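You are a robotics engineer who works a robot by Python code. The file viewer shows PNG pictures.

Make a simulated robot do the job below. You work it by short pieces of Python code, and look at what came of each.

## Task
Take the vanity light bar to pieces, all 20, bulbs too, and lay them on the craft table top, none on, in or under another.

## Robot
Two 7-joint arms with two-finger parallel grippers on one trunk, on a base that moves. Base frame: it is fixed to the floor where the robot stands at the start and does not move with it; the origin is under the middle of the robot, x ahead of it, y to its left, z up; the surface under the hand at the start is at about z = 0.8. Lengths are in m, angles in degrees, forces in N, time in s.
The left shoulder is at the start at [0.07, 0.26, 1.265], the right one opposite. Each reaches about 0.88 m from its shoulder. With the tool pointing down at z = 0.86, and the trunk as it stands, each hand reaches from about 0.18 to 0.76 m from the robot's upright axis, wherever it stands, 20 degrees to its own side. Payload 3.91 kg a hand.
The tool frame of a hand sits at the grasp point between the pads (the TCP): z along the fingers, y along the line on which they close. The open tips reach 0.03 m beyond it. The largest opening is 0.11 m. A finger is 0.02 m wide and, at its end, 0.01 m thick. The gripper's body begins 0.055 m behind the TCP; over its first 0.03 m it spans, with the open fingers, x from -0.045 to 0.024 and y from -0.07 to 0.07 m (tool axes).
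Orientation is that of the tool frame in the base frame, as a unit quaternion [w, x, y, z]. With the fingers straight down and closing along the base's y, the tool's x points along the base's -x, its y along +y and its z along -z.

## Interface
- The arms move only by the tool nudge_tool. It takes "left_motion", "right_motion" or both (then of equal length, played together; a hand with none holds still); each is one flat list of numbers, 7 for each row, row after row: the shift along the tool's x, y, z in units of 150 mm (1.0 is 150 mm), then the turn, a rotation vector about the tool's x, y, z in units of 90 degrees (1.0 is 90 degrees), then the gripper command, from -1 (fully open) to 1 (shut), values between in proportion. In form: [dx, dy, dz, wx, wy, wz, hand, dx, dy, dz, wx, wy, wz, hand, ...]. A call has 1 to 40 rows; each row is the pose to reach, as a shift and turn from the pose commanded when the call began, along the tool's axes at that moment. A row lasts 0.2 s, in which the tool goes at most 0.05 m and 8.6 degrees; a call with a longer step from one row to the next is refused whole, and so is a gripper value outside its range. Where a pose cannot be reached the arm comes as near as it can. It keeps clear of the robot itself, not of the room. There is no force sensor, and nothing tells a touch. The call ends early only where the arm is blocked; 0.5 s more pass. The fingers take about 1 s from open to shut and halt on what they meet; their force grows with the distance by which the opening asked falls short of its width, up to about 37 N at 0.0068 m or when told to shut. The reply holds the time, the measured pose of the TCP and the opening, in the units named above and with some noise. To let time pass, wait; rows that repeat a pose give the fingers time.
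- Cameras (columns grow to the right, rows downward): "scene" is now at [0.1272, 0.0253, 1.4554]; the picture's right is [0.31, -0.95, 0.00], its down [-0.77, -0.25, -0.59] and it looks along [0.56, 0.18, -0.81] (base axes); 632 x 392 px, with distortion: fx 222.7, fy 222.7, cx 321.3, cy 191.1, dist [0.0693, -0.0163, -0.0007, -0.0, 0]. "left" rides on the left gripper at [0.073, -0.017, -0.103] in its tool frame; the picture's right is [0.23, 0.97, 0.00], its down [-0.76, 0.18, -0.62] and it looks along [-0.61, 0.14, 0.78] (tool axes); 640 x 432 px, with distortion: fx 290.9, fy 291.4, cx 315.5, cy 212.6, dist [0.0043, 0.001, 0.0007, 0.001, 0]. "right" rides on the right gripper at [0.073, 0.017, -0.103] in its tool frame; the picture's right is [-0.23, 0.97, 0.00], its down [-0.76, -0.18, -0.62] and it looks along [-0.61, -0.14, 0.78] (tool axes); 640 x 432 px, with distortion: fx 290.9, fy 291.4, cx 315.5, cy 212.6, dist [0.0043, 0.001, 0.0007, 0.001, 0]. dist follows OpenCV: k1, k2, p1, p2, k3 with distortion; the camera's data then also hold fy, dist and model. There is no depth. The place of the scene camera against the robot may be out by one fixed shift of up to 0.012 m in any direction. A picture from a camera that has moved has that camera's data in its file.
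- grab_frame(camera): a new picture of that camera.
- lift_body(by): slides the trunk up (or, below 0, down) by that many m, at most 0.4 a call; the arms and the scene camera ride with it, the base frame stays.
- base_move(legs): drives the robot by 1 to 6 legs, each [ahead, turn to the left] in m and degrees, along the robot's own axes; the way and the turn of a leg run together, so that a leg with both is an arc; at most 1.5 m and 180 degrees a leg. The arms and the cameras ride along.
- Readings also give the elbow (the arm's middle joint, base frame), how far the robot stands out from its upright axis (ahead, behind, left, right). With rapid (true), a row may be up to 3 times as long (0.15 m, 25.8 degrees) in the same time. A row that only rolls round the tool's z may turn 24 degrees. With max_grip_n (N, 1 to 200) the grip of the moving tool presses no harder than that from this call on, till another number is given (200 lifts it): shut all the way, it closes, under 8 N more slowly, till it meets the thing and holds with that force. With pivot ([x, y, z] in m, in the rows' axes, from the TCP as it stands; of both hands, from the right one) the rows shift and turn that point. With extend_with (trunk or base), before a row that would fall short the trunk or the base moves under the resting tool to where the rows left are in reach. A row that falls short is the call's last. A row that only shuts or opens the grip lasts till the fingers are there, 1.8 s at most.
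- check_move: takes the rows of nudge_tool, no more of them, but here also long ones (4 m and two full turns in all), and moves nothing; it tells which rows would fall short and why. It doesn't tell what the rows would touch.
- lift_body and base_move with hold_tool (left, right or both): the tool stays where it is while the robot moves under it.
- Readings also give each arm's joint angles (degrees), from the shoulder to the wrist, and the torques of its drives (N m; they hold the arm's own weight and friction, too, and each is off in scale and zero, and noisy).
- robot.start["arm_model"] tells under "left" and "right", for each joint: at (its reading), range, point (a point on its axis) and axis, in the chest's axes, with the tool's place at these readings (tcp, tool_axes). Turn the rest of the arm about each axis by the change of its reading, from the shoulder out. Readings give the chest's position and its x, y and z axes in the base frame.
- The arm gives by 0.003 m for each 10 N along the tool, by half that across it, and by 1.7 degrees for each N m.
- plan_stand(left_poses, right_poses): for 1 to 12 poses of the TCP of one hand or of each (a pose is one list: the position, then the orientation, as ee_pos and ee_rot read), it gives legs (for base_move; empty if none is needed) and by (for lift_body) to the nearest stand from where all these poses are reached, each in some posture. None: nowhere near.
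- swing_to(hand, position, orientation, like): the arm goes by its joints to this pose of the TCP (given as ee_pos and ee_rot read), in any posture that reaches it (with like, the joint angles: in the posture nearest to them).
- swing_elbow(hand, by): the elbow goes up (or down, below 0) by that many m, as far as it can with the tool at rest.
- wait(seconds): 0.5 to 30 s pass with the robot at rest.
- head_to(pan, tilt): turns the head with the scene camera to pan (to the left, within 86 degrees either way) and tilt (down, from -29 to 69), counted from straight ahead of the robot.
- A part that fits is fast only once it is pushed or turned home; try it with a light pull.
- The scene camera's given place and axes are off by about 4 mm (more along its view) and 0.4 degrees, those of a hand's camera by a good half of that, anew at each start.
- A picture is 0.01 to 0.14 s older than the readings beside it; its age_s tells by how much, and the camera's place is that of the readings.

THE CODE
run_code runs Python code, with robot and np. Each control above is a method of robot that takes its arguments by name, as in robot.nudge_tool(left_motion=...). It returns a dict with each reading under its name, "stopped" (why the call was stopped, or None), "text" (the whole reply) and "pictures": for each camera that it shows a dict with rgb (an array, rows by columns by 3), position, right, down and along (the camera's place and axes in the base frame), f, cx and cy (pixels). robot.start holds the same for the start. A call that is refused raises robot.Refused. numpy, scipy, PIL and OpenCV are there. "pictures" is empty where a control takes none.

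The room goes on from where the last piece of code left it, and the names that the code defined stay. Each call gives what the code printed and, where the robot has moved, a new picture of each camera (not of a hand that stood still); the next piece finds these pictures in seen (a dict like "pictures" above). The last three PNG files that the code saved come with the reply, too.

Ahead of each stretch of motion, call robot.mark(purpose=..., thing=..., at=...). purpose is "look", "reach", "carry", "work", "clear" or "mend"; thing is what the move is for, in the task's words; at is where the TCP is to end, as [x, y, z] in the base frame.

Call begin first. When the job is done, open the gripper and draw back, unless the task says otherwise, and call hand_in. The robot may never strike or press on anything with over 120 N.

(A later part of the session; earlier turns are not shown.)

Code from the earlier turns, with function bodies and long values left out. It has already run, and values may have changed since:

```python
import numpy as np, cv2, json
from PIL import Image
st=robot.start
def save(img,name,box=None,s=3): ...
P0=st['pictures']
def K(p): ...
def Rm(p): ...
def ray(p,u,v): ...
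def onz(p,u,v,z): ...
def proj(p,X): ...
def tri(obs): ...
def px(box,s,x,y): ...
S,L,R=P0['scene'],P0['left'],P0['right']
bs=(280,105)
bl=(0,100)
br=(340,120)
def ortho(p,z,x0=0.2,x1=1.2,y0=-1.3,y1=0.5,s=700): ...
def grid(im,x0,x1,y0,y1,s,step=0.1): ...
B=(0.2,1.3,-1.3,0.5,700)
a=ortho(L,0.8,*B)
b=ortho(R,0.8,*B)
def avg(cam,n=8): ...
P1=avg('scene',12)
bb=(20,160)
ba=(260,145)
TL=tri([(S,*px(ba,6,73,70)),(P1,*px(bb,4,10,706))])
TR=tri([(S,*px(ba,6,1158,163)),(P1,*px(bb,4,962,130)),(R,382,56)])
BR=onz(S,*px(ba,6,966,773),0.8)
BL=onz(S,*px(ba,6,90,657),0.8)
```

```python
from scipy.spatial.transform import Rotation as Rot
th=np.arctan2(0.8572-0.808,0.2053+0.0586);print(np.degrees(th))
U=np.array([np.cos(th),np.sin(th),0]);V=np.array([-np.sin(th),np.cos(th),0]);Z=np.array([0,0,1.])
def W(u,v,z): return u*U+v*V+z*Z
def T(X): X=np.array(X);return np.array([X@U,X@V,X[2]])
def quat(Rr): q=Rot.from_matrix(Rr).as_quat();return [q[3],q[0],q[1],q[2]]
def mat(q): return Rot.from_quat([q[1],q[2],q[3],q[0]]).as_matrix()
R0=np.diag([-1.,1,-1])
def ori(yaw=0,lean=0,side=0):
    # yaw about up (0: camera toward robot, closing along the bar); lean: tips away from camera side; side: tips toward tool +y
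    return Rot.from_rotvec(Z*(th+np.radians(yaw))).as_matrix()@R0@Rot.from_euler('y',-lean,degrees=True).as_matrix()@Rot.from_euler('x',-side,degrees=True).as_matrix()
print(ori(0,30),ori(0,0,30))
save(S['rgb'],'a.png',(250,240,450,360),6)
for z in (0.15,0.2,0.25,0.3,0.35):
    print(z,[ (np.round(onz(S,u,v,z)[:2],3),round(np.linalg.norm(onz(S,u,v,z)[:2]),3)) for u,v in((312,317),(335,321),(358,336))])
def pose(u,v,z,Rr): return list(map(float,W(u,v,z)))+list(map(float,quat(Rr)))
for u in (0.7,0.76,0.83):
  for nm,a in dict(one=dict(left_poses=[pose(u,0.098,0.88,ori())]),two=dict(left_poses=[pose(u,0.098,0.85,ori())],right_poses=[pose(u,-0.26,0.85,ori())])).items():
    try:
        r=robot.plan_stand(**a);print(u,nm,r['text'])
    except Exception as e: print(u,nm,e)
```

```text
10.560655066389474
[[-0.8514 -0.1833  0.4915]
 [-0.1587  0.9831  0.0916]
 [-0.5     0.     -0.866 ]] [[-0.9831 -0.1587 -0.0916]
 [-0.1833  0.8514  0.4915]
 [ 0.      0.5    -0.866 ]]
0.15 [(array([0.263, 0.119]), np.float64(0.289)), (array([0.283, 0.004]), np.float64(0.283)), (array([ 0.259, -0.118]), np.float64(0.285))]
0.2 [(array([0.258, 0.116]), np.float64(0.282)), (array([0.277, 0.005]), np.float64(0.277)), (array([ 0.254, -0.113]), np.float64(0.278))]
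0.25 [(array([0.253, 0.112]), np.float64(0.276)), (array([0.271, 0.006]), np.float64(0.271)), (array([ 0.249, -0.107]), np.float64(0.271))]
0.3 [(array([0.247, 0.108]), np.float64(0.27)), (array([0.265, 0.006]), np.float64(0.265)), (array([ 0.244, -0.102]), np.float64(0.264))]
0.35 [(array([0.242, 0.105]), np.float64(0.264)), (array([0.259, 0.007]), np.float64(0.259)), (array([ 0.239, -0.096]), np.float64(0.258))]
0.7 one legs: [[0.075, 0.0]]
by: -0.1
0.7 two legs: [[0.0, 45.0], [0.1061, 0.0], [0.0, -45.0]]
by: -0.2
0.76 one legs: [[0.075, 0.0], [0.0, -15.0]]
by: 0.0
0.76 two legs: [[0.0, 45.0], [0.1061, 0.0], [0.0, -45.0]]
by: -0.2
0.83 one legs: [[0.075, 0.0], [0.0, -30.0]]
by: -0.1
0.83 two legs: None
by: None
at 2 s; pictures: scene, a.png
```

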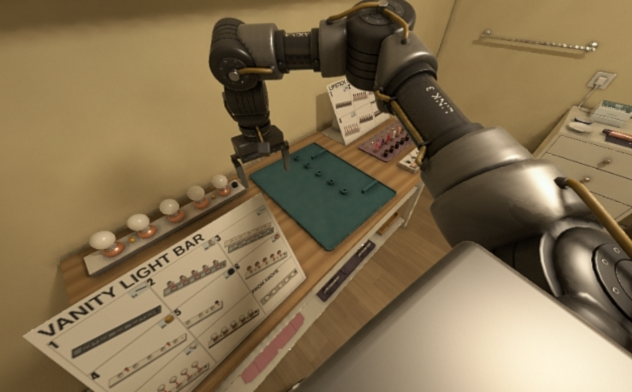

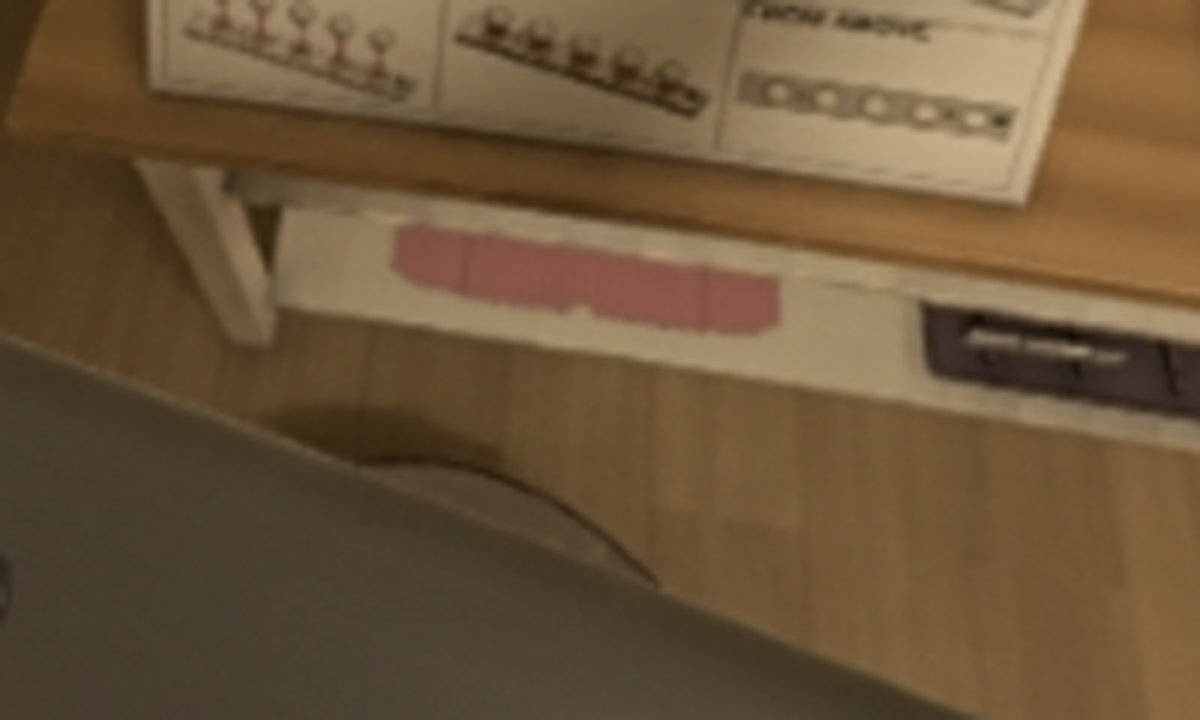

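```python
from scipy.optimize import least_squares
for z in (0.15,0.2,0.25):
    print(z,[T(onz(S,*px((250,240),6,x,y),z)) for x,y in((280,303),(700,375),(1190,448))])
print(tri([(S,*px((250,240),6,395,265)),(P1,*px(bb,4,900,892))]),tri([(S,*px((250,240),6,775,322)),(P1,*px(bb,4,1138,640))]))
print('leg',T(onz(S,*px((250,240),6,262,346),0)),'table FL',T(onz(S,*px((250,240),6,8,130),0.8)),T(onz(S,*px((250,240),6,1190,300),0.8)))
AM=st['arm_model']
def rodr(a,t):
    Kx=np.array([[0,-a[2],a[1]],[a[2],0,-a[0]],[-a[1],a[0],0]]);return np.eye(3)+np.sin(t)*Kx+(1-np.cos(t))*Kx@Kx
def fk(h,q):
    m=AM[h];Rr=np.eye(3);t=np.zeros(3);pts=[];axs=[]
    for i in range(7):
        a=np.array(m['axis'][i]);a=a/np.linalg.norm(a);p=np.array(m['point'][i])
        pts.append(Rr@p+t);axs.append(Rr@a)
        Ri=rodr(a,np.radians(q[i]-m['at'][i]));t=t+Rr@(p-Ri@p);Rr=Rr@Ri
    return Rr@np.array(m['tcp'])+t,Rr@np.array(m['tool_axes']).T,np.array(pts),np.array(axs)
def chest(u0,v0,hd,z):
    return W(u0,v0,z),Rot.from_rotvec(Z*(th+np.radians(hd))).as_matrix()
def ik(h,C,p,Rr,q0,w=0.002,iters=60):
    c,Rc=C;pt=Rc.T@(p-c);Rt=Rc.T@Rr;rg=np.array(AM[h]['range']);q=np.array(q0,float)
    for it in range(iters):
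        x,Rx,pts,axs=fk(h,q)
        e=np.r_[pt-x,0.2*Rot.from_matrix(Rt@Rx.T).as_rotvec()]
        if np.linalg.norm(e)<2e-4:break
        J=np.vstack([np.cross(axs,x-pts).T,0.2*axs.T])
        free=np.ones(7,bool)
        for k in range(3):
            Jf=J*free;dq=np.degrees(Jf.T@np.linalg.solve(Jf@Jf.T+1e-4*np.eye(6),e))
            hit=((q<=rg[:,0]+1e-6)&(dq<0))|((q>=rg[:,1]-1e-6)&(dq>0))
            if not hit.any():break
            free&=~hit
        dq*=min(1,12/max(1e-9,np.abs(dq).max()));q=np.clip(q+dq,rg[:,0],rg[:,1])
    x,Rx,pts,axs=fk(h,q)
    return q,np.linalg.norm(e),np.array([T(Rc@k+c) for k in pts])
def cardclear(pts):
    d=9
    for a,b in zip(pts[1:-1],pts[2:]):
        for s in np.linspace(0,1,15):
            p=a+(b-a)*s;q=np.array([0.525,np.clip(p[1],-0.251,0.172),1.04]);d=min(d,np.linalg.norm(p-q))
    return d
q0={h:st[h+'_joint angles'] for h in('left','right')}
for zc in(1.265,1.2):
  C=chest(0.085,-0.06,0,zc)
  for u in(0.70,0.74,0.78,0.83):
    for ln in (0,25):
      s=''
      for v in(0.17,0.098,0.0,-0.08,-0.17):
        q,e,pts=ik('left',C,W(u,v,0.83),ori(0,ln),q0['left']);s+=' | e%.3f el%3d c%.2f'%(e,q[3],cardclear(pts))
      print(zc,u,ln,s)
```

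```text
0.15 [array([0.3925, 0.1735, 0.15  ]), array([ 0.385 , -0.2026,  0.15  ]), array([ 0.3908, -0.6079,  0.15  ])]
0.2 [array([0.3824, 0.1669, 0.2   ]), array([ 0.3752, -0.1948,  0.2   ]), array([ 0.3808, -0.5846,  0.2   ])]
0.25 [array([0.3724, 0.1603, 0.25  ]), array([ 0.3655, -0.187 ,  0.25  ]), array([ 0.3708, -0.5612,  0.25  ])]
(array([0.424 , 0.1567, 0.1237]), [array([ 0.1, -0.3]), array([0.1, 0.5])]) (array([ 0.4887, -0.1916,  0.1025]), [array([-0.1,  0.5]), array([-0.3, -0.5])])
leg [0.3822 0.203  0.    ] table FL [0.3218 0.2351 0.8   ] [ 0.3207 -0.3169  0.8   ]
1.265 0.7 0  | e0.000 el 61 c0.15 | e0.000 el 57 c0.14 | e0.000 el 43 c0.13 | e0.001 el 30 c0.10 | e0.063 el 32 c0.10
1.265 0.7 25  | e0.000 el 86 c0.09 | e0.000 el 83 c0.09 | e0.000 el 73 c0.09 | e0.000 el 60 c0.09 | e0.000 el 30 c0.07
1.265 0.74 0  | e0.000 el 42 c0.14 | e0.000 el 36 c0.13 | e0.002 el 20 c0.10 | e0.021 el 20 c0.10 | e0.059 el 32 c0.11
1.265 0.74 25  | e0.000 el 75 c0.12 | e0.000 el 72 c0.11 | e0.000 el 62 c0.11 | e0.000 el 46 c0.10 | e0.000 el 23 c0.03
1.265 0.78 0  | e0.007 el 13 c0.10 | e0.013 el 16 c0.10 | e0.029 el 29 c0.12 | e0.044 el 14 c0.09 | e0.076 el 27 c0.11
1.265 0.78 25  | e0.000 el 63 c0.13 | e0.000 el 59 c0.12 | e0.000 el 46 c0.12 | e0.000 el 18 c0.08 | e0.025 el 18 c0.04
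1.265 0.83 0  | e0.043 el 21 c0.12 | e0.045 el 28 c0.13 | e0.061 el  7 c0.09 | e0.079 el 18 c0.11 | e0.103 el 27 c0.11
1.265 0.83 25  | e0.000 el 41 c0.13 | e0.000 el 35 c0.12 | e0.004 el 17 c0.09 | e0.039 el 19 c0.09 | e0.074 el 17 c0.07
1.2 0.7 0  | e0.000 el 69 c0.14 | e0.000 el 65 c0.13 | e0.000 el 54 c0.13 | e0.000 el 33 c0.10 | e0.049 el 36 c0.09
1.2 0.7 25  | e0.000 el 93 c0.09 | e0.000 el 90 c0.09 | e0.000 el 81 c0.09 | e0.000 el 67 c0.09 | e0.000 el 44 c0.07
1.2 0.74 0  | e0.000 el 52 c0.14 | e0.000 el 48 c0.13 | e0.000 el 29 c0.11 | e0.011 el 26 c0.09 | e0.052 el 35 c0.10
1.2 0.74 25  | e0.000 el 83 c0.12 | e0.000 el 79 c0.11 | e0.000 el 70 c0.11 | e0.000 el 56 c0.10 | e0.000 el 23 c0.05
1.2 0.78 0  | e0.000 el 24 c0.10 | e0.000 el 22 c0.10 | e0.019 el 18 c0.09 | e0.033 el 19 c0.08 | e0.066 el 30 c0.10
1.2 0.78 25  | e0.000 el 71 c0.13 | e0.000 el 67 c0.12 | e0.000 el 56 c0.11 | e0.000 el 39 c0.09 | e0.008 el 24 c0.01
1.2 0.83 0  | e0.030 el 29 c0.12 | e0.036 el 18 c0.09 | e0.056 el 15 c0.08 | e0.074 el 17 c0.09 | e0.091 el 24 c0.09
1.2 0.83 25  | e0.000 el 52 c0.13 | e0.000 el 47 c0.11 | e0.000 el 29 c0.09 | e0.049 el 18 c0.07 | e0.045 el 20 c0.01
at 2 s; pictures: none, as the robot has not moved
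```

```python
last=None
def show(r):
    global last
    last=r
    print('t',r['time_s'],'stopped',r['stopped'],'base',r['robot x, y, heading'],'chestz',r['chest position'][2])
    for h in('left','right'):
        Rr=mat(r[h+'_ee_rot']);Rt=np.array([U,V,Z])@Rr
        print(h,T(r[h+'_ee_pos']),'x',np.round(Rt[:,0],3),'z',np.round(Rt[:,2],3),'w',r[h+'_grip_width'],'elb',np.round(T(r[h+'_elbow']),3),'q',r[h+'_joint angles'],'tq',r[h+'_joint torques'])
robot.mark(purpose="reach",thing="vanity light bar",at=[0.69,0.073,1.094])
r=robot.base_move(legs=[[0.085,0],[0,25.5]]);show(r)
r=robot.head_to(pan=-22,tilt=42);show(r)
```

```text
t 4.2 stopped None base [0.0847, 0.0021, 25.4] chestz 1.2648
left [0.5072 0.454  1.1499] x [-0.967 -0.254 -0.002] z [ 0.002  0.    -1.   ] w 0.1101 elb [0.282 0.537 1.421] q [123.3, 40.7, -116.2, 97.4, -83.7, 24.0, 142.2] tq [17.43, -7.66, 5.37, -1.15, 0.11, 0.03, -0.3]
right [ 0.6943 -0.0584  1.0936] x [-0.967 -0.254  0.   ] z [ 0.  0. -1.] w 0.11 elb [ 0.579 -0.268  1.372] q [108.5, 21.5, -104.9, 84.7, -83.7, 17.8, 151.9] tq [16.08, 0.23, 7.18, 0.7, 0.0, -0.09, -0.29]
t 5.3 stopped None base [0.0848, 0.0022, 25.3] chestz 1.2651
left [0.5083 0.4541 1.149 ] x [-0.967 -0.254  0.   ] z [ 0.  0. -1.] w 0.1101 elb [0.282 0.537 1.421] q [123.3, 40.7, -116.2, 97.4, -83.7, 24.0, 142.2] tq [18.39, -6.94, 5.34, -1.36, 0.1, 0.07, -0.22]
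right [ 0.6949 -0.0577  1.0932] x [-0.967 -0.254  0.   ] z [ 0.  0. -1.] w 0.11 elb [ 0.579 -0.268  1.372] q [108.5, 21.5, -104.9, 84.7, -83.7, 17.8, 151.9] tq [16.1, -0.16, 7.05, 0.56, -0.06, -0.02, -0.33]
at 5 s; pictures: scene, right, left
```

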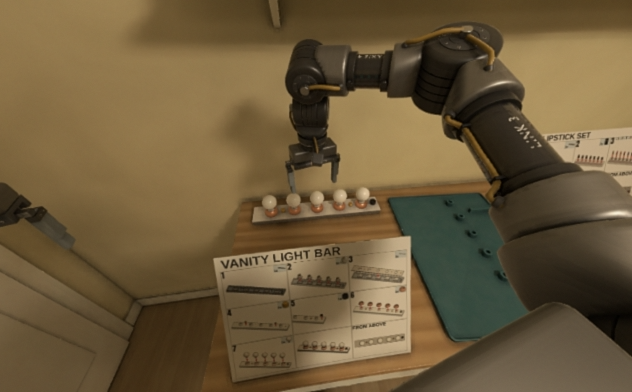

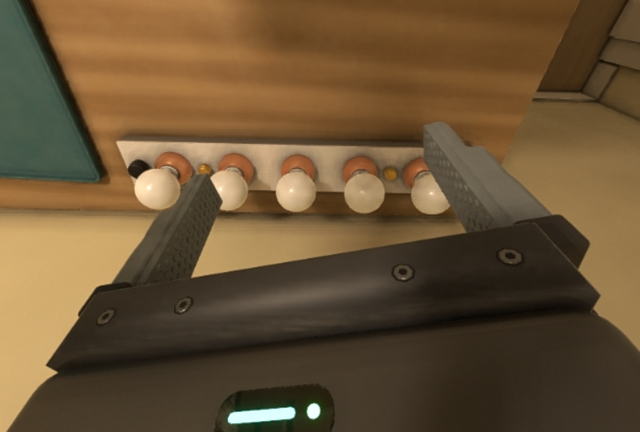

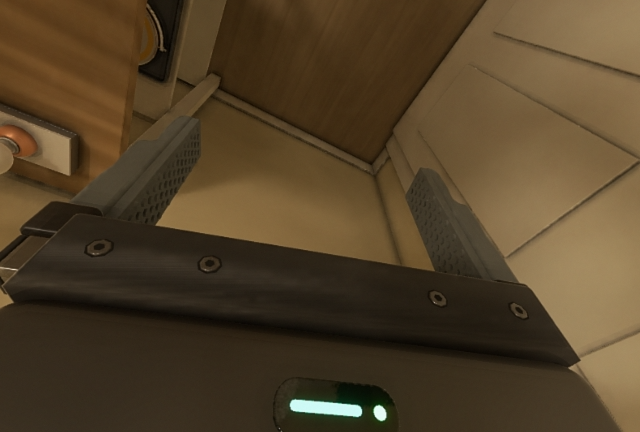

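```python
R2=avg('right',6);L2=avg('left',6);S2=avg('scene',6)
save(R2['rgb'],'a.png',(105,125,285,225),7)
save(R2['rgb'],'b.png',(270,125,460,225),7)
save(L2['rgb'],'c.png',(0,85,150,215),7)
o,d=ray(S2,277,27);print('bracket',T(o+d*(0.955-o@U)/(d@U)))
```

```text
bracket [0.955  0.0071 1.39  ]
at 5 s; pictures: a.png, b.png, c.png
```

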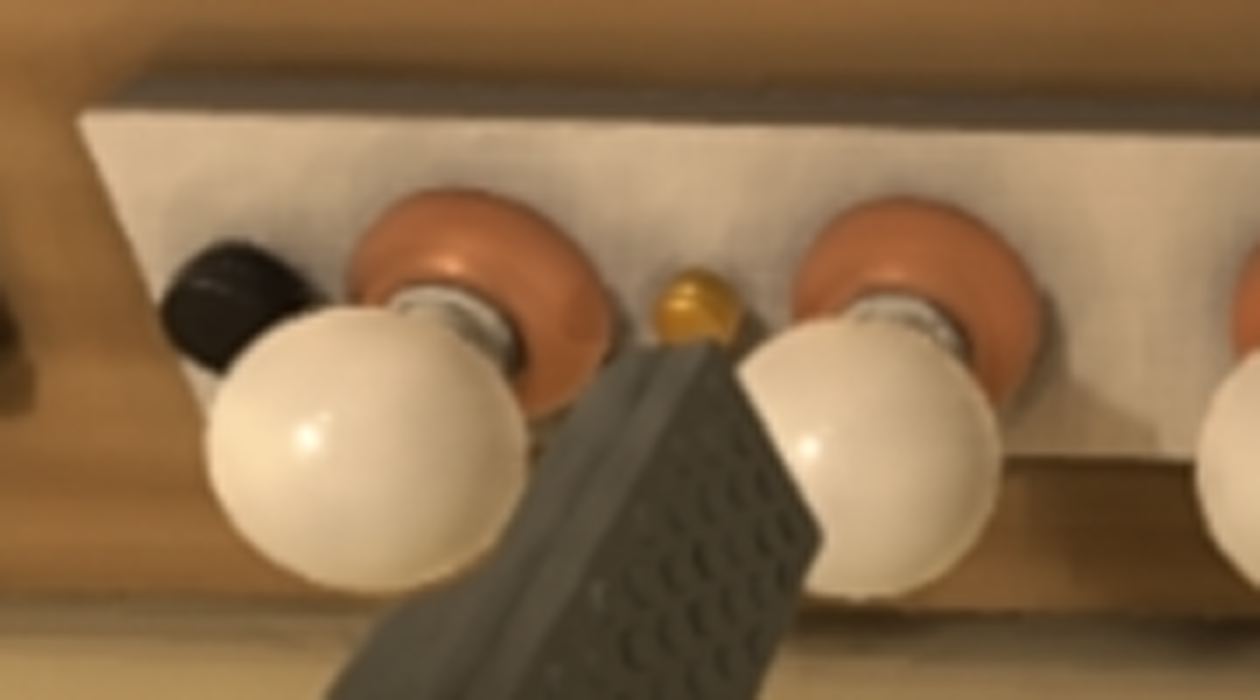

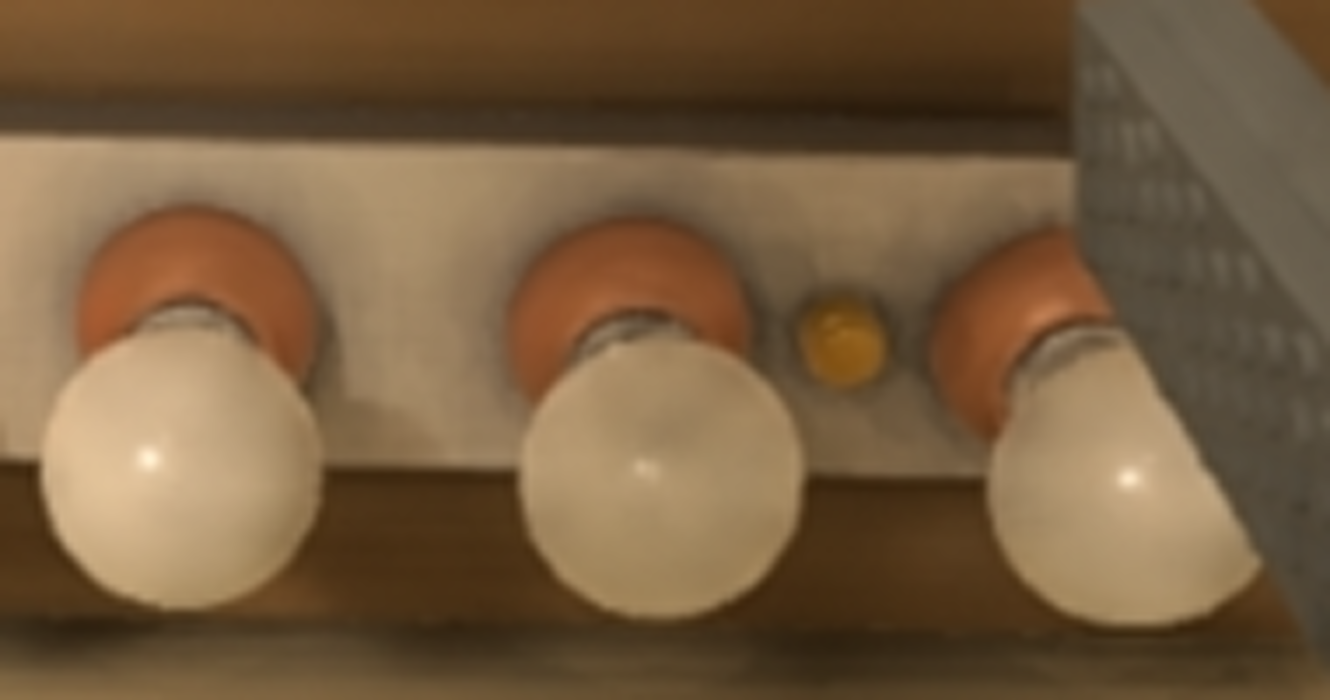

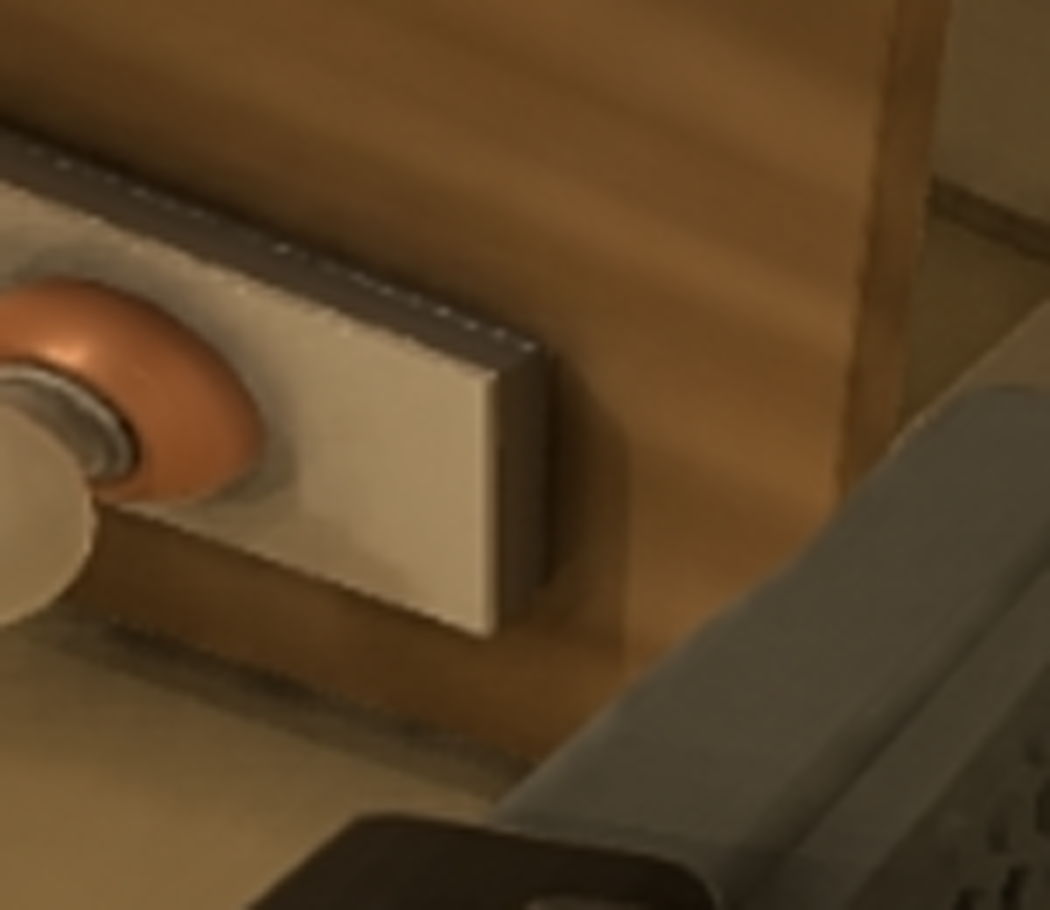

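```python
def trT(obs):
    X,e=tri(obs);return T(X),np.round(np.array(e).ravel(),1)
a=(105,125);b=(270,125);c=(0,85)
print('nut1',trT([(L,*px(bl,4,820,410)),(R,*px(br,4,1157,185)),(R2,*px(b,7,844,343))]))
print('nut2',trT([(L,*px(bl,4,211,387)),(R,*px(br,4,381,418)),(R2,*px(a,7,698,309))]))
print('knob',trT([(R,*px(br,4,165,482)),(R2,*px(a,7,234,308))]))
print('bulb1',trT([(L,*px(bl,4,889,485)),(R2,*px(b,7,1140,482))]))
print('bulb2',trT([(R,*px(br,4,1135,312)),(R2,*px(b,7,662,478))]))
print('FL',trT([(L,*px(bl,4,1072,338)),(L2,*px(c,7,494,376))]))
print('BL',trT([(L,*px(bl,4,1080,473)),(L2,*px(c,7,490,637))]))
print('FR',trT([(R,*px(br,4,88,425)),(R2,*px(a,7,79,117))]))
for nm,(bx,x,y) in dict(b5=(a,368,450),b4=(a,858,457),b3=(b,182,468),b2=(b,662,478),b1=(b,1140,482)).items():
    print(nm,[T(onz(R2,*px(bx,7,x,y),z)) for z in(0.885,0.895)])
for z in(0.82,0.825):
  print('cover',z,[T(onz(R2,*px(bx,7,x,y),z)) for bx,x,y in((a,79,117),(a,1250,135),(b,1070,160),(b,900,478),(a,1100,456))])
print('foot',[T(onz(R2,*px(bx,7,x,y),0.8)) for bx,x,y in((a,150,72),(b,1000,115))])
X=W(0.832,-0.081,0.89);dep=(X-R2['position'])@R2['along'];print('globe',280/7*dep/291,'cup',240/7*((W(0.832,-0.081,0.825)-R2['position'])@R2['along'])/291)
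print('table back',T(onz(R2,*px(a,7,1100,612),0.8)),T(onz(R2,*px(b,7,900,632),0.8)),'left edge',T(onz(L2,*px(c,7,838,490),0.8)),T(onz(L2,*px(c,7,880,30),0.8)),T(onz(R2,505,160,0.8)),T(onz(R2,577,5,0.8)))
print('mat',T(onz(R2,104,178,0.8)),T(onz(R2,45,2,0.8)))
```

```text
nut1 (array([0.8334, 0.0535, 0.8302]), array([ 0. ,  0.9, -0.7,  0.3,  0.5, -1.3]))
nut2 (array([ 0.833 , -0.2149,  0.8304]), array([ 0. ,  1.3, -0.2, -0.6, -0. , -1. ]))
knob (array([ 0.8342, -0.3073,  0.8324]), array([-0.1,  0.9,  0.6, -0.9]))
bulb1 (array([0.8323, 0.0976, 0.8813]), array([ 0.1,  0.8, -0.1, -1. ]))
bulb2 (array([0.831 , 0.0081, 0.886 ]), array([-0.5,  0.8,  0.5, -0.7]))
FL (array([0.7928, 0.1689, 0.823 ]), array([ 0.1,  0.2, -0. , -0.3]))
BL (array([0.8694, 0.1683, 0.8233]), array([ 0.1,  0.2, -0. , -0.2]))
FR (array([ 0.7978, -0.3292,  0.8228]), array([-0.1,  0.8,  0.6, -0.9]))
b5 [array([ 0.8337, -0.2588,  0.885 ]), array([ 0.8268, -0.2525,  0.895 ])]
b4 [array([ 0.8328, -0.1692,  0.885 ]), array([ 0.826 , -0.1658,  0.895 ])]
b3 [array([ 0.8329, -0.0811,  0.885 ]), array([ 0.8261, -0.0805,  0.895 ])]
b2 [array([0.8328, 0.0078, 0.885 ]), array([0.8259, 0.0055, 0.895 ])]
b1 [array([0.8313, 0.0963, 0.885 ]), array([0.8244, 0.0913, 0.895 ])]
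cover 0.82 [array([ 0.8005, -0.3325,  0.82  ]), array([ 0.7981, -0.1014,  0.82  ]), array([0.7983, 0.0936, 0.82  ]), array([0.876 , 0.0754, 0.82  ]), array([ 0.8758, -0.138 ,  0.82  ])]
cover 0.825 [array([ 0.7981, -0.3289,  0.825 ]), array([ 0.7957, -0.1008,  0.825 ]), array([0.7959, 0.0915, 0.825 ]), array([0.8725, 0.0736, 0.825 ]), array([ 0.8724, -0.1369,  0.825 ])]
foot [array([ 0.7998, -0.3284,  0.8   ]), array([0.7981, 0.0847, 0.8   ])]
globe 0.0510826049625703 cup 0.049772365372924766
table back [ 0.9361 -0.1461  0.8   ] [0.936  0.0922 0.8   ] left edge [0.8062 0.2298 0.8   ] [0.6858 0.2276 0.8   ] [0.8251 0.232  0.8   ] [0.6341 0.2278 0.8   ]
mat [ 0.8737 -0.3907  0.8   ] [ 0.6467 -0.3587  0.8   ]
at 5 s; pictures: none, as the robot has not moved
```

```python
def eul(Rr,near=0):
    M=R0.T@Rot.from_rotvec(-Z*th).as_matrix()@Rr   # = Rz(-yaw) Ry(-lean) Rx(-side) in tool-like axes
    y,l,s=-Rot.from_matrix(M).as_euler('ZYX',degrees=True)
    y=y+360*np.round((near-y)/360);return np.array([y,l,s])
cur={};grip={'left':0.11,'right':0.11}
def meas(h,r=None):
    r=r or last;return np.r_[T(r[h+'_ee_pos']),eul(mat(r[h+'_ee_rot']),cur[h][3] if h in cur else 0)]
def sync(h=None):
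    for k in([h] if h else['left','right']): cur[k]=meas(k)
sync();print(cur)
def wp(u,v,z,yaw=None,lean=0,side=0,r=0.03,sp=0.22,g=None): return dict(s=[u,v,z,yaw,lean,side],r=r,sp=sp,g=g)
def traj(h,wps,start=None,acc=0.45,roll=41):
    # g of a waypoint: opening asked from the start of the leg that leads to it
    P=[np.array(cur[h] if start is None else start,float)]
    for w in wps:
        s=list(w['s']); s[3]=P[-1][3] if s[3] is None else s[3]; P.append(np.array(s,float))
    def ln(a,b): return max(np.linalg.norm(a[:3]-b[:3]),np.linalg.norm(a[3:]-b[3:])*0.22/41,1e-6)
    n=len(wps);Ls=[ln(P[i],P[i+1]) for i in range(n)]
    D=[P[0]];seg=[0];stop=[True]
    for i in range(n):
        r0=0 if i==0 else min(wps[i-1]['r'],Ls[i]/2,Ls[i-1]/2 if i>1 else Ls[0]*0.8)
        r1=0 if i==n-1 else min(wps[i]['r'],Ls[i+1]/2,Ls[i]/2 if i>0 else Ls[0]*0.8)
        a=P[i]+(P[i+1]-P[i])*r0/Ls[i];b=P[i+1]-(P[i+1]-P[i])*r1/Ls[i]
        m=max(4,int(ln(a,b)/0.001))
        for t in np.linspace(0,1,m+1)[1:]: D.append(a+(b-a)*t);seg.append(i);stop.append(False)
        if r1>0:
            c=P[i+1]+(P[i+2]-P[i+1])*r1/Ls[i+1]
            for t in np.linspace(0,1,41)[1:]: D.append((1-t)**2*b+2*t*(1-t)*P[i+1]+t*t*c);seg.append(i if t<=.5 else i+1);stop.append(False)
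        else: stop[-1]=True
    D=np.array(D);N=len(D)
    Rs=Rot.from_matrix(np.array([ori(*d[3:]) for d in D]));da=np.degrees((Rs[:-1].inv()*Rs[1:]).magnitude())
    dp=np.linalg.norm(np.diff(D[:,:3],axis=0),axis=1);ds=np.maximum(np.maximum(dp,da*0.235/roll),1e-9)
    vm=np.array([wps[k]['sp'] for k in seg]);vm=np.minimum(vm,0.235);vm[np.array(stop)]=0
    for i in range(1,N): vm[i]=min(vm[i],np.sqrt(vm[i-1]**2+2*acc*ds[i-1]))
    for i in range(N-2,-1,-1): vm[i]=min(vm[i],np.sqrt(vm[i+1]**2+2*acc*ds[i]))
    t=np.r_[0,np.cumsum(2*ds/np.maximum(vm[1:]+vm[:-1],1e-4))]
    k=max(1,int(np.ceil(t[-1]/0.2)));ts=np.linspace(0,t[-1],k+1)[1:]
    out=np.array([np.interp(ts,t,D[:,j]) for j in range(6)]).T
    sg=[seg[min(N-1,np.searchsorted(t,x))] for x in ts]
    gs=[];g=grip[h]
    G=[]
    for w in wps:
        g=w['g'] if w['g'] is not None else g;G.append(g)
    return [np.r_[o,G[i]] for o,i in zip(out,sg)]
def rows(h,tr,base=None):
    b=cur[h] if base is None else base;p0=W(*b[:3]);Rb=ori(*b[3:6]);o=[]
    for s in tr:
        o+=list(Rb.T@(W(*s[:3])-p0)/0.15)+list((Rot.from_matrix(Rb.T@ori(*s[3:6]))).as_rotvec()/(np.pi/2))+[float(np.clip(1-2*s[6]/0.11,-1,1))]
    return [float(x) for x in o]
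def chk(**trs):
    n=max(len(t) for t in trs.values());a={}
    for h,t in trs.items():
        t=list(t)+[t[-1]]*(n-len(t))
        if n>40: t=t[::-1][::int(np.ceil(n/40))][::-1]
        a[h+'_motion']=rows(h,t)
    r=robot.check_move(**a);print(n,'rows:',r['text']);return r
def Cnow():
    return np.array(last['chest position']),np.array(last['chest axes']).T
def sim(h,tr):
    q=last[h+'_joint angles'];C=Cnow();c=9;em=0;el=999
    for s in tr:
        q,e,pts=ik(h,C,W(*s[:3]),ori(*s[3:6]),q);c=min(c,cardclear(np.vstack([pts,s[:3]])));em=max(em,e);el=min(el,q[3])
    print(h,'sim: err %.4f card %.3f minelbow %d'%(em,c,el),'q',np.round(q),'elbow',np.round(pts[3],3))
def run(N=None,quiet=False,**trs):
    n=max(len(t) for t in trs.values())
    trs={h:list(t)+[t[-1]]*(n-len(t)) for h,t in trs.items()}
    i=0
    while i<n:
        j=min(n,i+40)
        for h,t in trs.items():   # keep each call's turn under 175 deg
            for k in range(i,j):
                if abs(t[k][3]-cur[h][3])>172: j=k;break
        a={h+'_motion':rows(h,t[i:j]) for h,t in trs.items()}
        if N: a['max_grip_n']=N
        r=robot.nudge_tool(**a)
        global last;last=r
        for h,t in trs.items(): cur[h]=np.array(t[j-1][:6]);grip[h]=t[j-1][6]
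        if r['stopped']:
            print('STOPPED',r['text']);raise RuntimeError('stopped')
        i=j
    if not quiet:
        for h in trs:
            print('t%.1f'%r['time_s'],h,np.round(meas(h),4),'err mm/deg',np.round((meas(h)-cur[h])*[1e3,1e3,1e3,1,1,1],1),'w',r[h+'_grip_width'],'elb',np.round(T(r[h+'_elbow']),3),'\n    q',r[h+'_joint angles'],'tq',r[h+'_joint torques'],'cz',r['chest position'][2])
    return r
def setgrip(h,w,N=None,quiet=False): return run(N=N,quiet=quiet,**{h:[np.r_[cur[h],w]]})
def mk(p,thing,s): robot.mark(purpose=p,thing=thing,at=[float(x) for x in W(*s[:3])])
t=traj('right',[wp(0.8325,-0.081,0.99,0,g=0.072,r=0.05),wp(0.8325,-0.081,0.955,0)])
t2=t+traj('right',[wp(0.8325,-0.081,0.898,0,g=0.072)],start=t[-1][:6])
chk(right=t2);sim('right',t2)
```

```text
{'left': array([ 0.5083,  0.4541,  1.149 , 14.7331, -0.    , -0.    ]), 'right': array([ 0.6949, -0.0577,  1.0932, 14.7331, -0.    , -0.    ])}
12 rows: every row is in reach
right sim: err 0.0015 card 0.174 minelbow 19 q [  85.   -0. -147.   22.  -54.   48.  146.] elbow [ 0.576 -0.137  1.207]
at 5 s; pictures: scene
```

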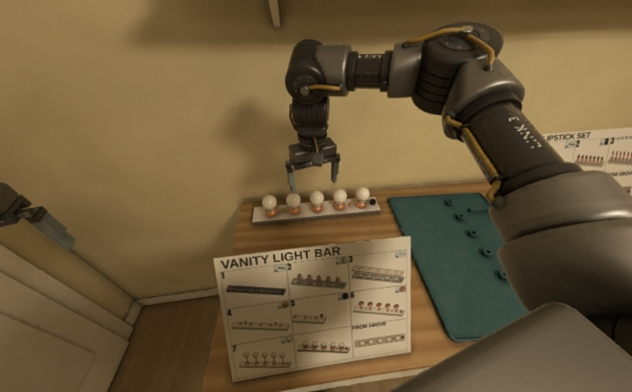

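```python
mk("reach","bulb",[0.8325,-0.081,0.897])
t=traj('right',[wp(0.8325,-0.081,1.0,0,g=0.072,r=0.05),wp(0.8325,-0.081,0.95,0)])
r=run(right=t)
R3=avg('right',4)
def overlay(p,pts,name,box=None,s=2,circ=()):
    im=cv2.resize(p['rgb'],None,fx=s,fy=s,interpolation=cv2.INTER_CUBIC)
    for X in pts:
        q=(proj(p,W(*X))[0]+.5)*s-.5;cv2.drawMarker(im,(int(round(q[0])),int(round(q[1]))),(0,255,0),cv2.MARKER_CROSS,9,1)
    for cc in circ:
        X=W(*cc[:3]);rad=cc[3];ang=np.linspace(0,2*np.pi,49)
        if len(cc)>4:
            d=X-p['position'];dd=np.linalg.norm(d);d/=dd;e1=np.cross(d,[1,0.1,0]);e1/=np.linalg.norm(e1);e2=np.cross(d,e1)
            X=X-d*rad**2/dd;rad=rad*np.sqrt(1-(rad/dd)**2)
        else: e1,e2=U,V
        q=(proj(p,X+rad*(np.outer(np.cos(ang),e1)+np.outer(np.sin(ang),e2)))+.5)*s-.5
        for k in q[::2]:
            if np.abs(k).max()<1e4: cv2.circle(im,(int(round(k[0])),int(round(k[1]))),1,(0,255,0),-1)
    if box: im=im[box[1]*s:box[3]*s,box[0]*s:box[2]*s]
    Image.fromarray(im).save(name)
ub,vb=0.8325,-0.081
overlay(R3,[],'a.png',(0,0,640,300),2,[(ub,vb+k*0.0895,0.885,0.025,1) for k in range(-2,3)]+[(ub,vb+k*0.0895,0.823,0.025) for k in range(-2,3)])
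```

```text
t7.4 right [ 0.8325 -0.0795  0.9488  0.1082 -0.0213 -0.2281] err mm/deg [ 0.   1.5 -1.2  0.1 -0.  -0.2] w 0.0719 elb [ 0.582 -0.142  1.244] 
    q [91.2, 0.7, -143.2, 25.1, -62.0, 47.0, 140.8] tq [19.37, 1.17, 2.68, -2.75, -0.23, -0.07, -0.35] cz 1.2613
at 7 s; pictures: scene, right, a.png
```

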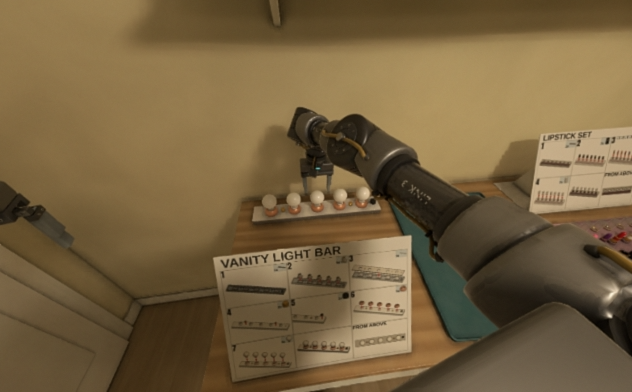

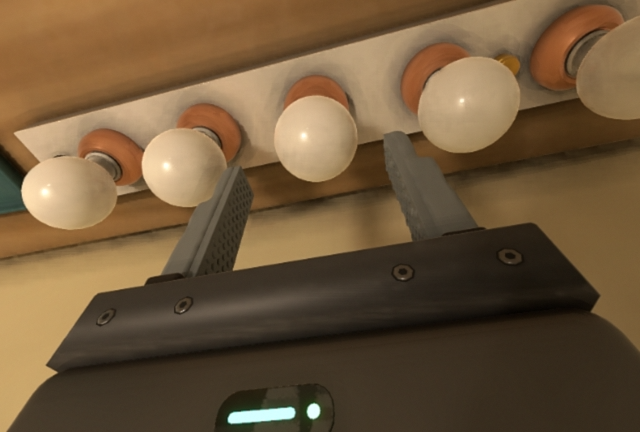

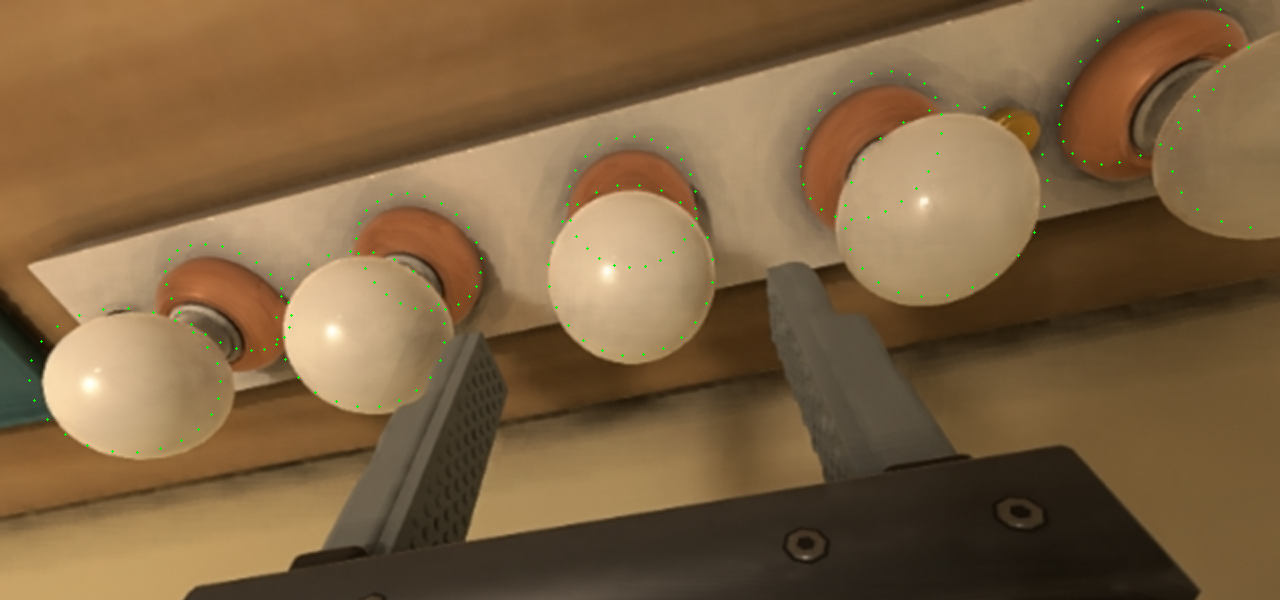

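```python
from scipy.ndimage import map_coordinates, gaussian_filter
def rays(p,uv):
    x=cv2.undistortPoints(np.array(uv,float).reshape(-1,1,2),K(p),np.array(p['dist'],float))[:,0]
    d=np.c_[x,np.ones(len(x))];return d/np.linalg.norm(d,axis=1)[:,None]   # camera frame
def edges(p,q,nrm,rng=5,minstr=4):
    im=gaussian_filter(p['rgb'].astype('f'),(0.6,0.6,0));ts=np.arange(-rng,rng+.01,0.25);out=[]
    for a,n in zip(q,nrm):
        xy=a+ts[:,None]*n
        if xy.min()<1 or xy[:,0].max()>im.shape[1]-2 or xy[:,1].max()>im.shape[0]-2: continue
        pr=np.array([map_coordinates(im[:,:,c],[xy[:,1],xy[:,0]],order=1) for c in range(3)])
        g=gaussian_filter(np.linalg.norm(np.gradient(pr,0.25,axis=1),axis=0),2);k=g.argmax()
        if 0<k<len(ts)-1 and g[k]>minstr: out.append(a+ts[k]*n)
    return np.array(out)
def limb(p,X,rad,n=72):
    d=X-p['position'];dd=np.linalg.norm(d);d=d/dd;e1=np.cross(d,[1,0.1,0]);e1/=np.linalg.norm(e1);e2=np.cross(d,e1);ang=np.linspace(0,2*np.pi,n,endpoint=False)
    return proj(p,X-d*rad**2/dd+rad*np.sqrt(1-(rad/dd)**2)*(np.outer(np.cos(ang),e1)+np.outer(np.sin(ang),e2)))
def fitsphere(p,X,rad=0.025,rng=6):
    q=limb(p,X,rad);n=q-q.mean(0);n/=np.linalg.norm(n,axis=1)[:,None]
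    e=edges(p,q,n,rng)
    if len(e)<20: return None
    d=rays(p,e);best=None;rs=np.random.RandomState(0)
    for it in range(400):
        i=rs.choice(len(d),3,replace=False)
        try: m=np.linalg.solve(d[i],np.ones(3))
        except: continue
        c=m/np.linalg.norm(m);al=np.arccos(min(1,1/np.linalg.norm(m)));inl=np.abs(np.arccos(np.clip(d@c,-1,1))-al)<0.0012
        if best is None or inl.sum()>best.sum(): best=inl
    m=np.linalg.lstsq(d[best],np.ones(best.sum()),rcond=None)[0];c=m/np.linalg.norm(m);al=np.arccos(1/np.linalg.norm(m))
    return c,al,best.sum()
views={'R':('right',R),'R2':('right',R2),'R3':('right',R3),'L':('left',L),'L2':('left',L2)}
SO=[]
for vn,ks in (('R',[1]),('R2',[-2,-1,0,1,2]),('R3',[-2,-1,0,1]),('L',[2])):
    p=views[vn][1]
    for k in ks:
        f=fitsphere(p,W(ub+0.001,vb+k*0.0892,0.883),0.0245)
        if f: print(vn,k,f[2],'dist/r',1/np.sin(f[1]),T(p['position']+Rm(p).T@f[0]*0.0245/np.sin(f[1])));SO.append((vn,k,f))
save(R3['rgb'],'a.png',(170,115,470,280),4)
```

```text
R 1 44 dist/r 21.610648446465714 [ 0.814  -0.0057  0.8985]
R2 -2 63 dist/r 16.409765086210943 [ 0.8214 -0.2469  0.9024]
R2 -1 44 dist/r 15.181491359991762 [ 0.8217 -0.1637  0.9015]
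R2 0 67 dist/r 14.618207683315644 [ 0.8218 -0.08    0.9014]
R2 1 70 dist/r 14.836278213397037 [0.8216 0.0037 0.9013]
R2 2 40 dist/r 15.74682766688074 [0.8205 0.087  0.9022]
R3 -2 54 dist/r 10.457994890500004 [ 0.8323 -0.2486  0.8923]
R3 -1 53 dist/r 8.304751147602504 [ 0.8319 -0.1644  0.8924]
R3 0 69 dist/r 7.236063832285087 [ 0.8316 -0.0804  0.8922]
R3 1 58 dist/r 7.702838826545175 [0.8314 0.0037 0.892 ]
L 2 56 dist/r 19.533056623422098 [0.8107 0.1076 0.9058]
at 7 s; pictures: a.png
```

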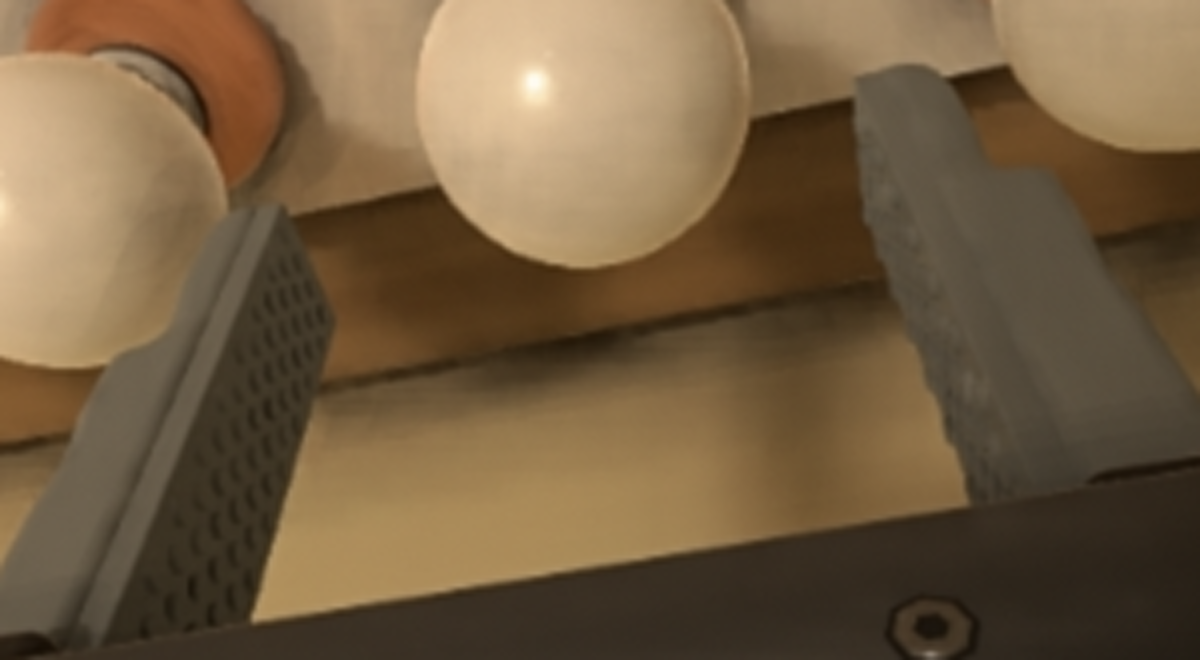

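```python
PO=[('nut1','L',px(bl,4,820,410)),('nut1','R',px(br,4,1157,185)),('nut1','R2',px(b,7,844,343)),
('nut2','L',px(bl,4,211,387)),('nut2','R',px(br,4,381,418)),('nut2','R2',px(a,7,698,309)),
('FL','L',px(bl,4,1072,338)),('FL','L2',px(c,7,494,376)),('BL','L',px(bl,4,1080,473)),('BL','L2',px(c,7,490,637)),
('FR','R',px(br,4,88,425)),('FR','R2',px(a,7,79,117)),('FR','R3',px((0,0),2,27,265))]
def corr(p,m,vn=np.zeros(6)):
    q=dict(p);Rc=Rm(p);Rn=Rot.from_rotvec(np.radians(m[3:]+vn[3:])).as_matrix()@Rc
    q['position']=np.array(p['position'])+Rc.T@(m[:3]+vn[:3])/1000;q['right'],q['down'],q['along']=Rn;return q
vns=list(views)
def unpack(x): return dict(right=x[:6],left=x[6:12]),x[12:22],{n:x[22+6*i:28+6*i] for i,n in enumerate(vns)},x[22+6*len(vns):]
def barpt(B,s,t,z):  # s along bar (v), t across (u)
    c,sn=np.cos(np.radians(B[2])),np.sin(np.radians(B[2]));return W(B[0]+t*c-s*sn,B[1]+t*sn+s*c,z)
def res(x):
    m,B,vn,ex=unpack(x);o=[];cam={n:corr(views[n][1],m[views[n][0]],vn[n]) for n in vns}
    for n,k,f in SO:
        X=barpt(B,k*B[3],0,B[4]);d=Rm(cam[n])@(X-cam[n]['position']);dd=np.linalg.norm(d)
        o+=list((d/dd-f[0])*291/0.25)+[(np.arcsin(B[5]/dd)+ex[1]/291-f[1])*291/0.15]
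    pts=dict(nut1=barpt(B,1.5*B[3],0,ex[0]),nut2=barpt(B,-1.5*B[3],0,ex[0]),FL=barpt(B,B[6]+B[9],-B[7],B[8]),BL=barpt(B,B[6]+B[9],B[7],B[8]),FR=barpt(B,-B[6]+B[9],-B[7],B[8]))
    for nm,n,uv in PO: o+=list((proj(cam[n],pts[nm])[0]-uv)/0.4)
    for h in m: o+=list(m[h]/[2,2,2,.25,.25,.25])
    for n in vns: o+=list(vn[n]/[.6,.6,.5,.1,.1,.1])
    o.append(ex[1]/0.2)
    return np.array(o)
x0=np.r_[np.zeros(12),0.833,-0.081,0,0.0895,0.883,0.026,0.249,0.038,0.823,0,np.zeros(6*len(vns)),0.83,0]
sol=least_squares(res,x0,x_scale='jac');m,B,vn,ex=unpack(sol.x)
print(sol.cost*2,len(sol.fun),m,B,ex);cov=np.linalg.inv(sol.jac.T@sol.jac);print(np.sqrt(np.diag(cov))[:22])
MO=m
pT=np.array(last['right_ee_pos']);RT=mat(last['right_ee_rot'])
for cc in (R3,corr(R3,m['right'])):
    print([np.round((proj(cc,pT+RT@np.array([x,y,0.03]))[0]-[170,115]+.5)*4) for y in(-0.036,0.036) for x in(0.01,-0.01)])
```

```text
22.470730488854972 113 {'right': array([ 0.3967, -0.6372, -0.3418,  0.066 ,  0.094 , -0.1279]), 'left': array([-0.0904,  1.1542,  0.7556,  0.1244, -0.0192,  0.1033])} [ 0.8357 -0.0811  0.035   0.0897  0.8808  0.0261  0.2495  0.0379  0.8227  0.0003] [0.8294 0.0571]
[1.4407 1.5958 1.6623 0.1521 0.1068 0.1301 1.5752 1.6782 1.6297 0.1904 0.1684 0.1483 0.0018 0.0016 0.1603 0.0003 0.0019 0.0002 0.0007 0.0003 0.002  0.0005]
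[array([302., 182.]), array([355., 307.]), array([862.,  61.]), array([875., 204.])]
[array([301., 187.]), array([354., 311.]), array([860.,  65.]), array([873., 207.])]
at 7 s; pictures: none, as the robot has not moved
```

```python
def resync(h,k=1.0): cur[h]=cur[h]+k*(meas(h)-cur[h])
resync('right',0.7)
run(right=traj('right',[wp(0.8355,-0.081,0.894,0,sp=0.12)]))
setgrip('right',0,N=15)
G0=avg('right',3);SG0=avg('scene',3);tq0=last['right_joint torques']
mk("work","bulb",[0.8355,-0.081,0.900])
run(right=traj('right',[wp(0.8355,-0.081,0.900,0,sp=0.02)]))
G1=avg('right',3);SG1=avg('scene',3)
save(np.vstack([G0['rgb'][:260],G1['rgb'][:260]]),'a.png',None,2)
save(np.vstack([SG0['rgb'][170:240,240:400],SG1['rgb'][170:240,240:400]]),'b.png',None,7)
```

```text
t8.4 right [ 0.8333 -0.0798  0.9103  0.1075  0.2601  0.3209] err mm/deg [-2.2  1.2 16.3  0.1  0.3  0.3] w 0.0719 elb [ 0.577 -0.138  1.213] 
    q [85.9, -0.2, -147.0, 21.4, -55.2, 48.9, 144.8] tq [19.4, 0.9, 2.37, -2.81, -0.17, -0.06, -0.36] cz 1.2671
t10.2 right [ 0.8332 -0.0792  0.9098 -0.0059  0.0316  0.3422] err mm/deg [-2.3  1.8 15.8 -0.   0.   0.3] w 0.0508 elb [ 0.577 -0.137  1.212] 
    q [85.8, -0.3, -147.2, 21.2, -55.0, 49.2, 145.1] tq [18.89, 1.36, 2.12, -2.91, -0.33, -0.25, -0.35] cz 1.2671
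t10.8 right [ 0.833  -0.0815  0.9093 -0.1195 -0.2073  0.249 ] err mm/deg [-2.5 -0.5  9.3 -0.1 -0.2  0.2] w 0.0508 elb [ 0.577 -0.139  1.218] 
    q [86.1, -0.1, -146.3, 21.7, -55.9, 48.6, 144.4] tq [24.77, 2.34, 1.93, -5.99, -0.61, -0.35, -0.34] cz 1.2671
at 11 s; pictures: scene, right, a.png, b.png
```

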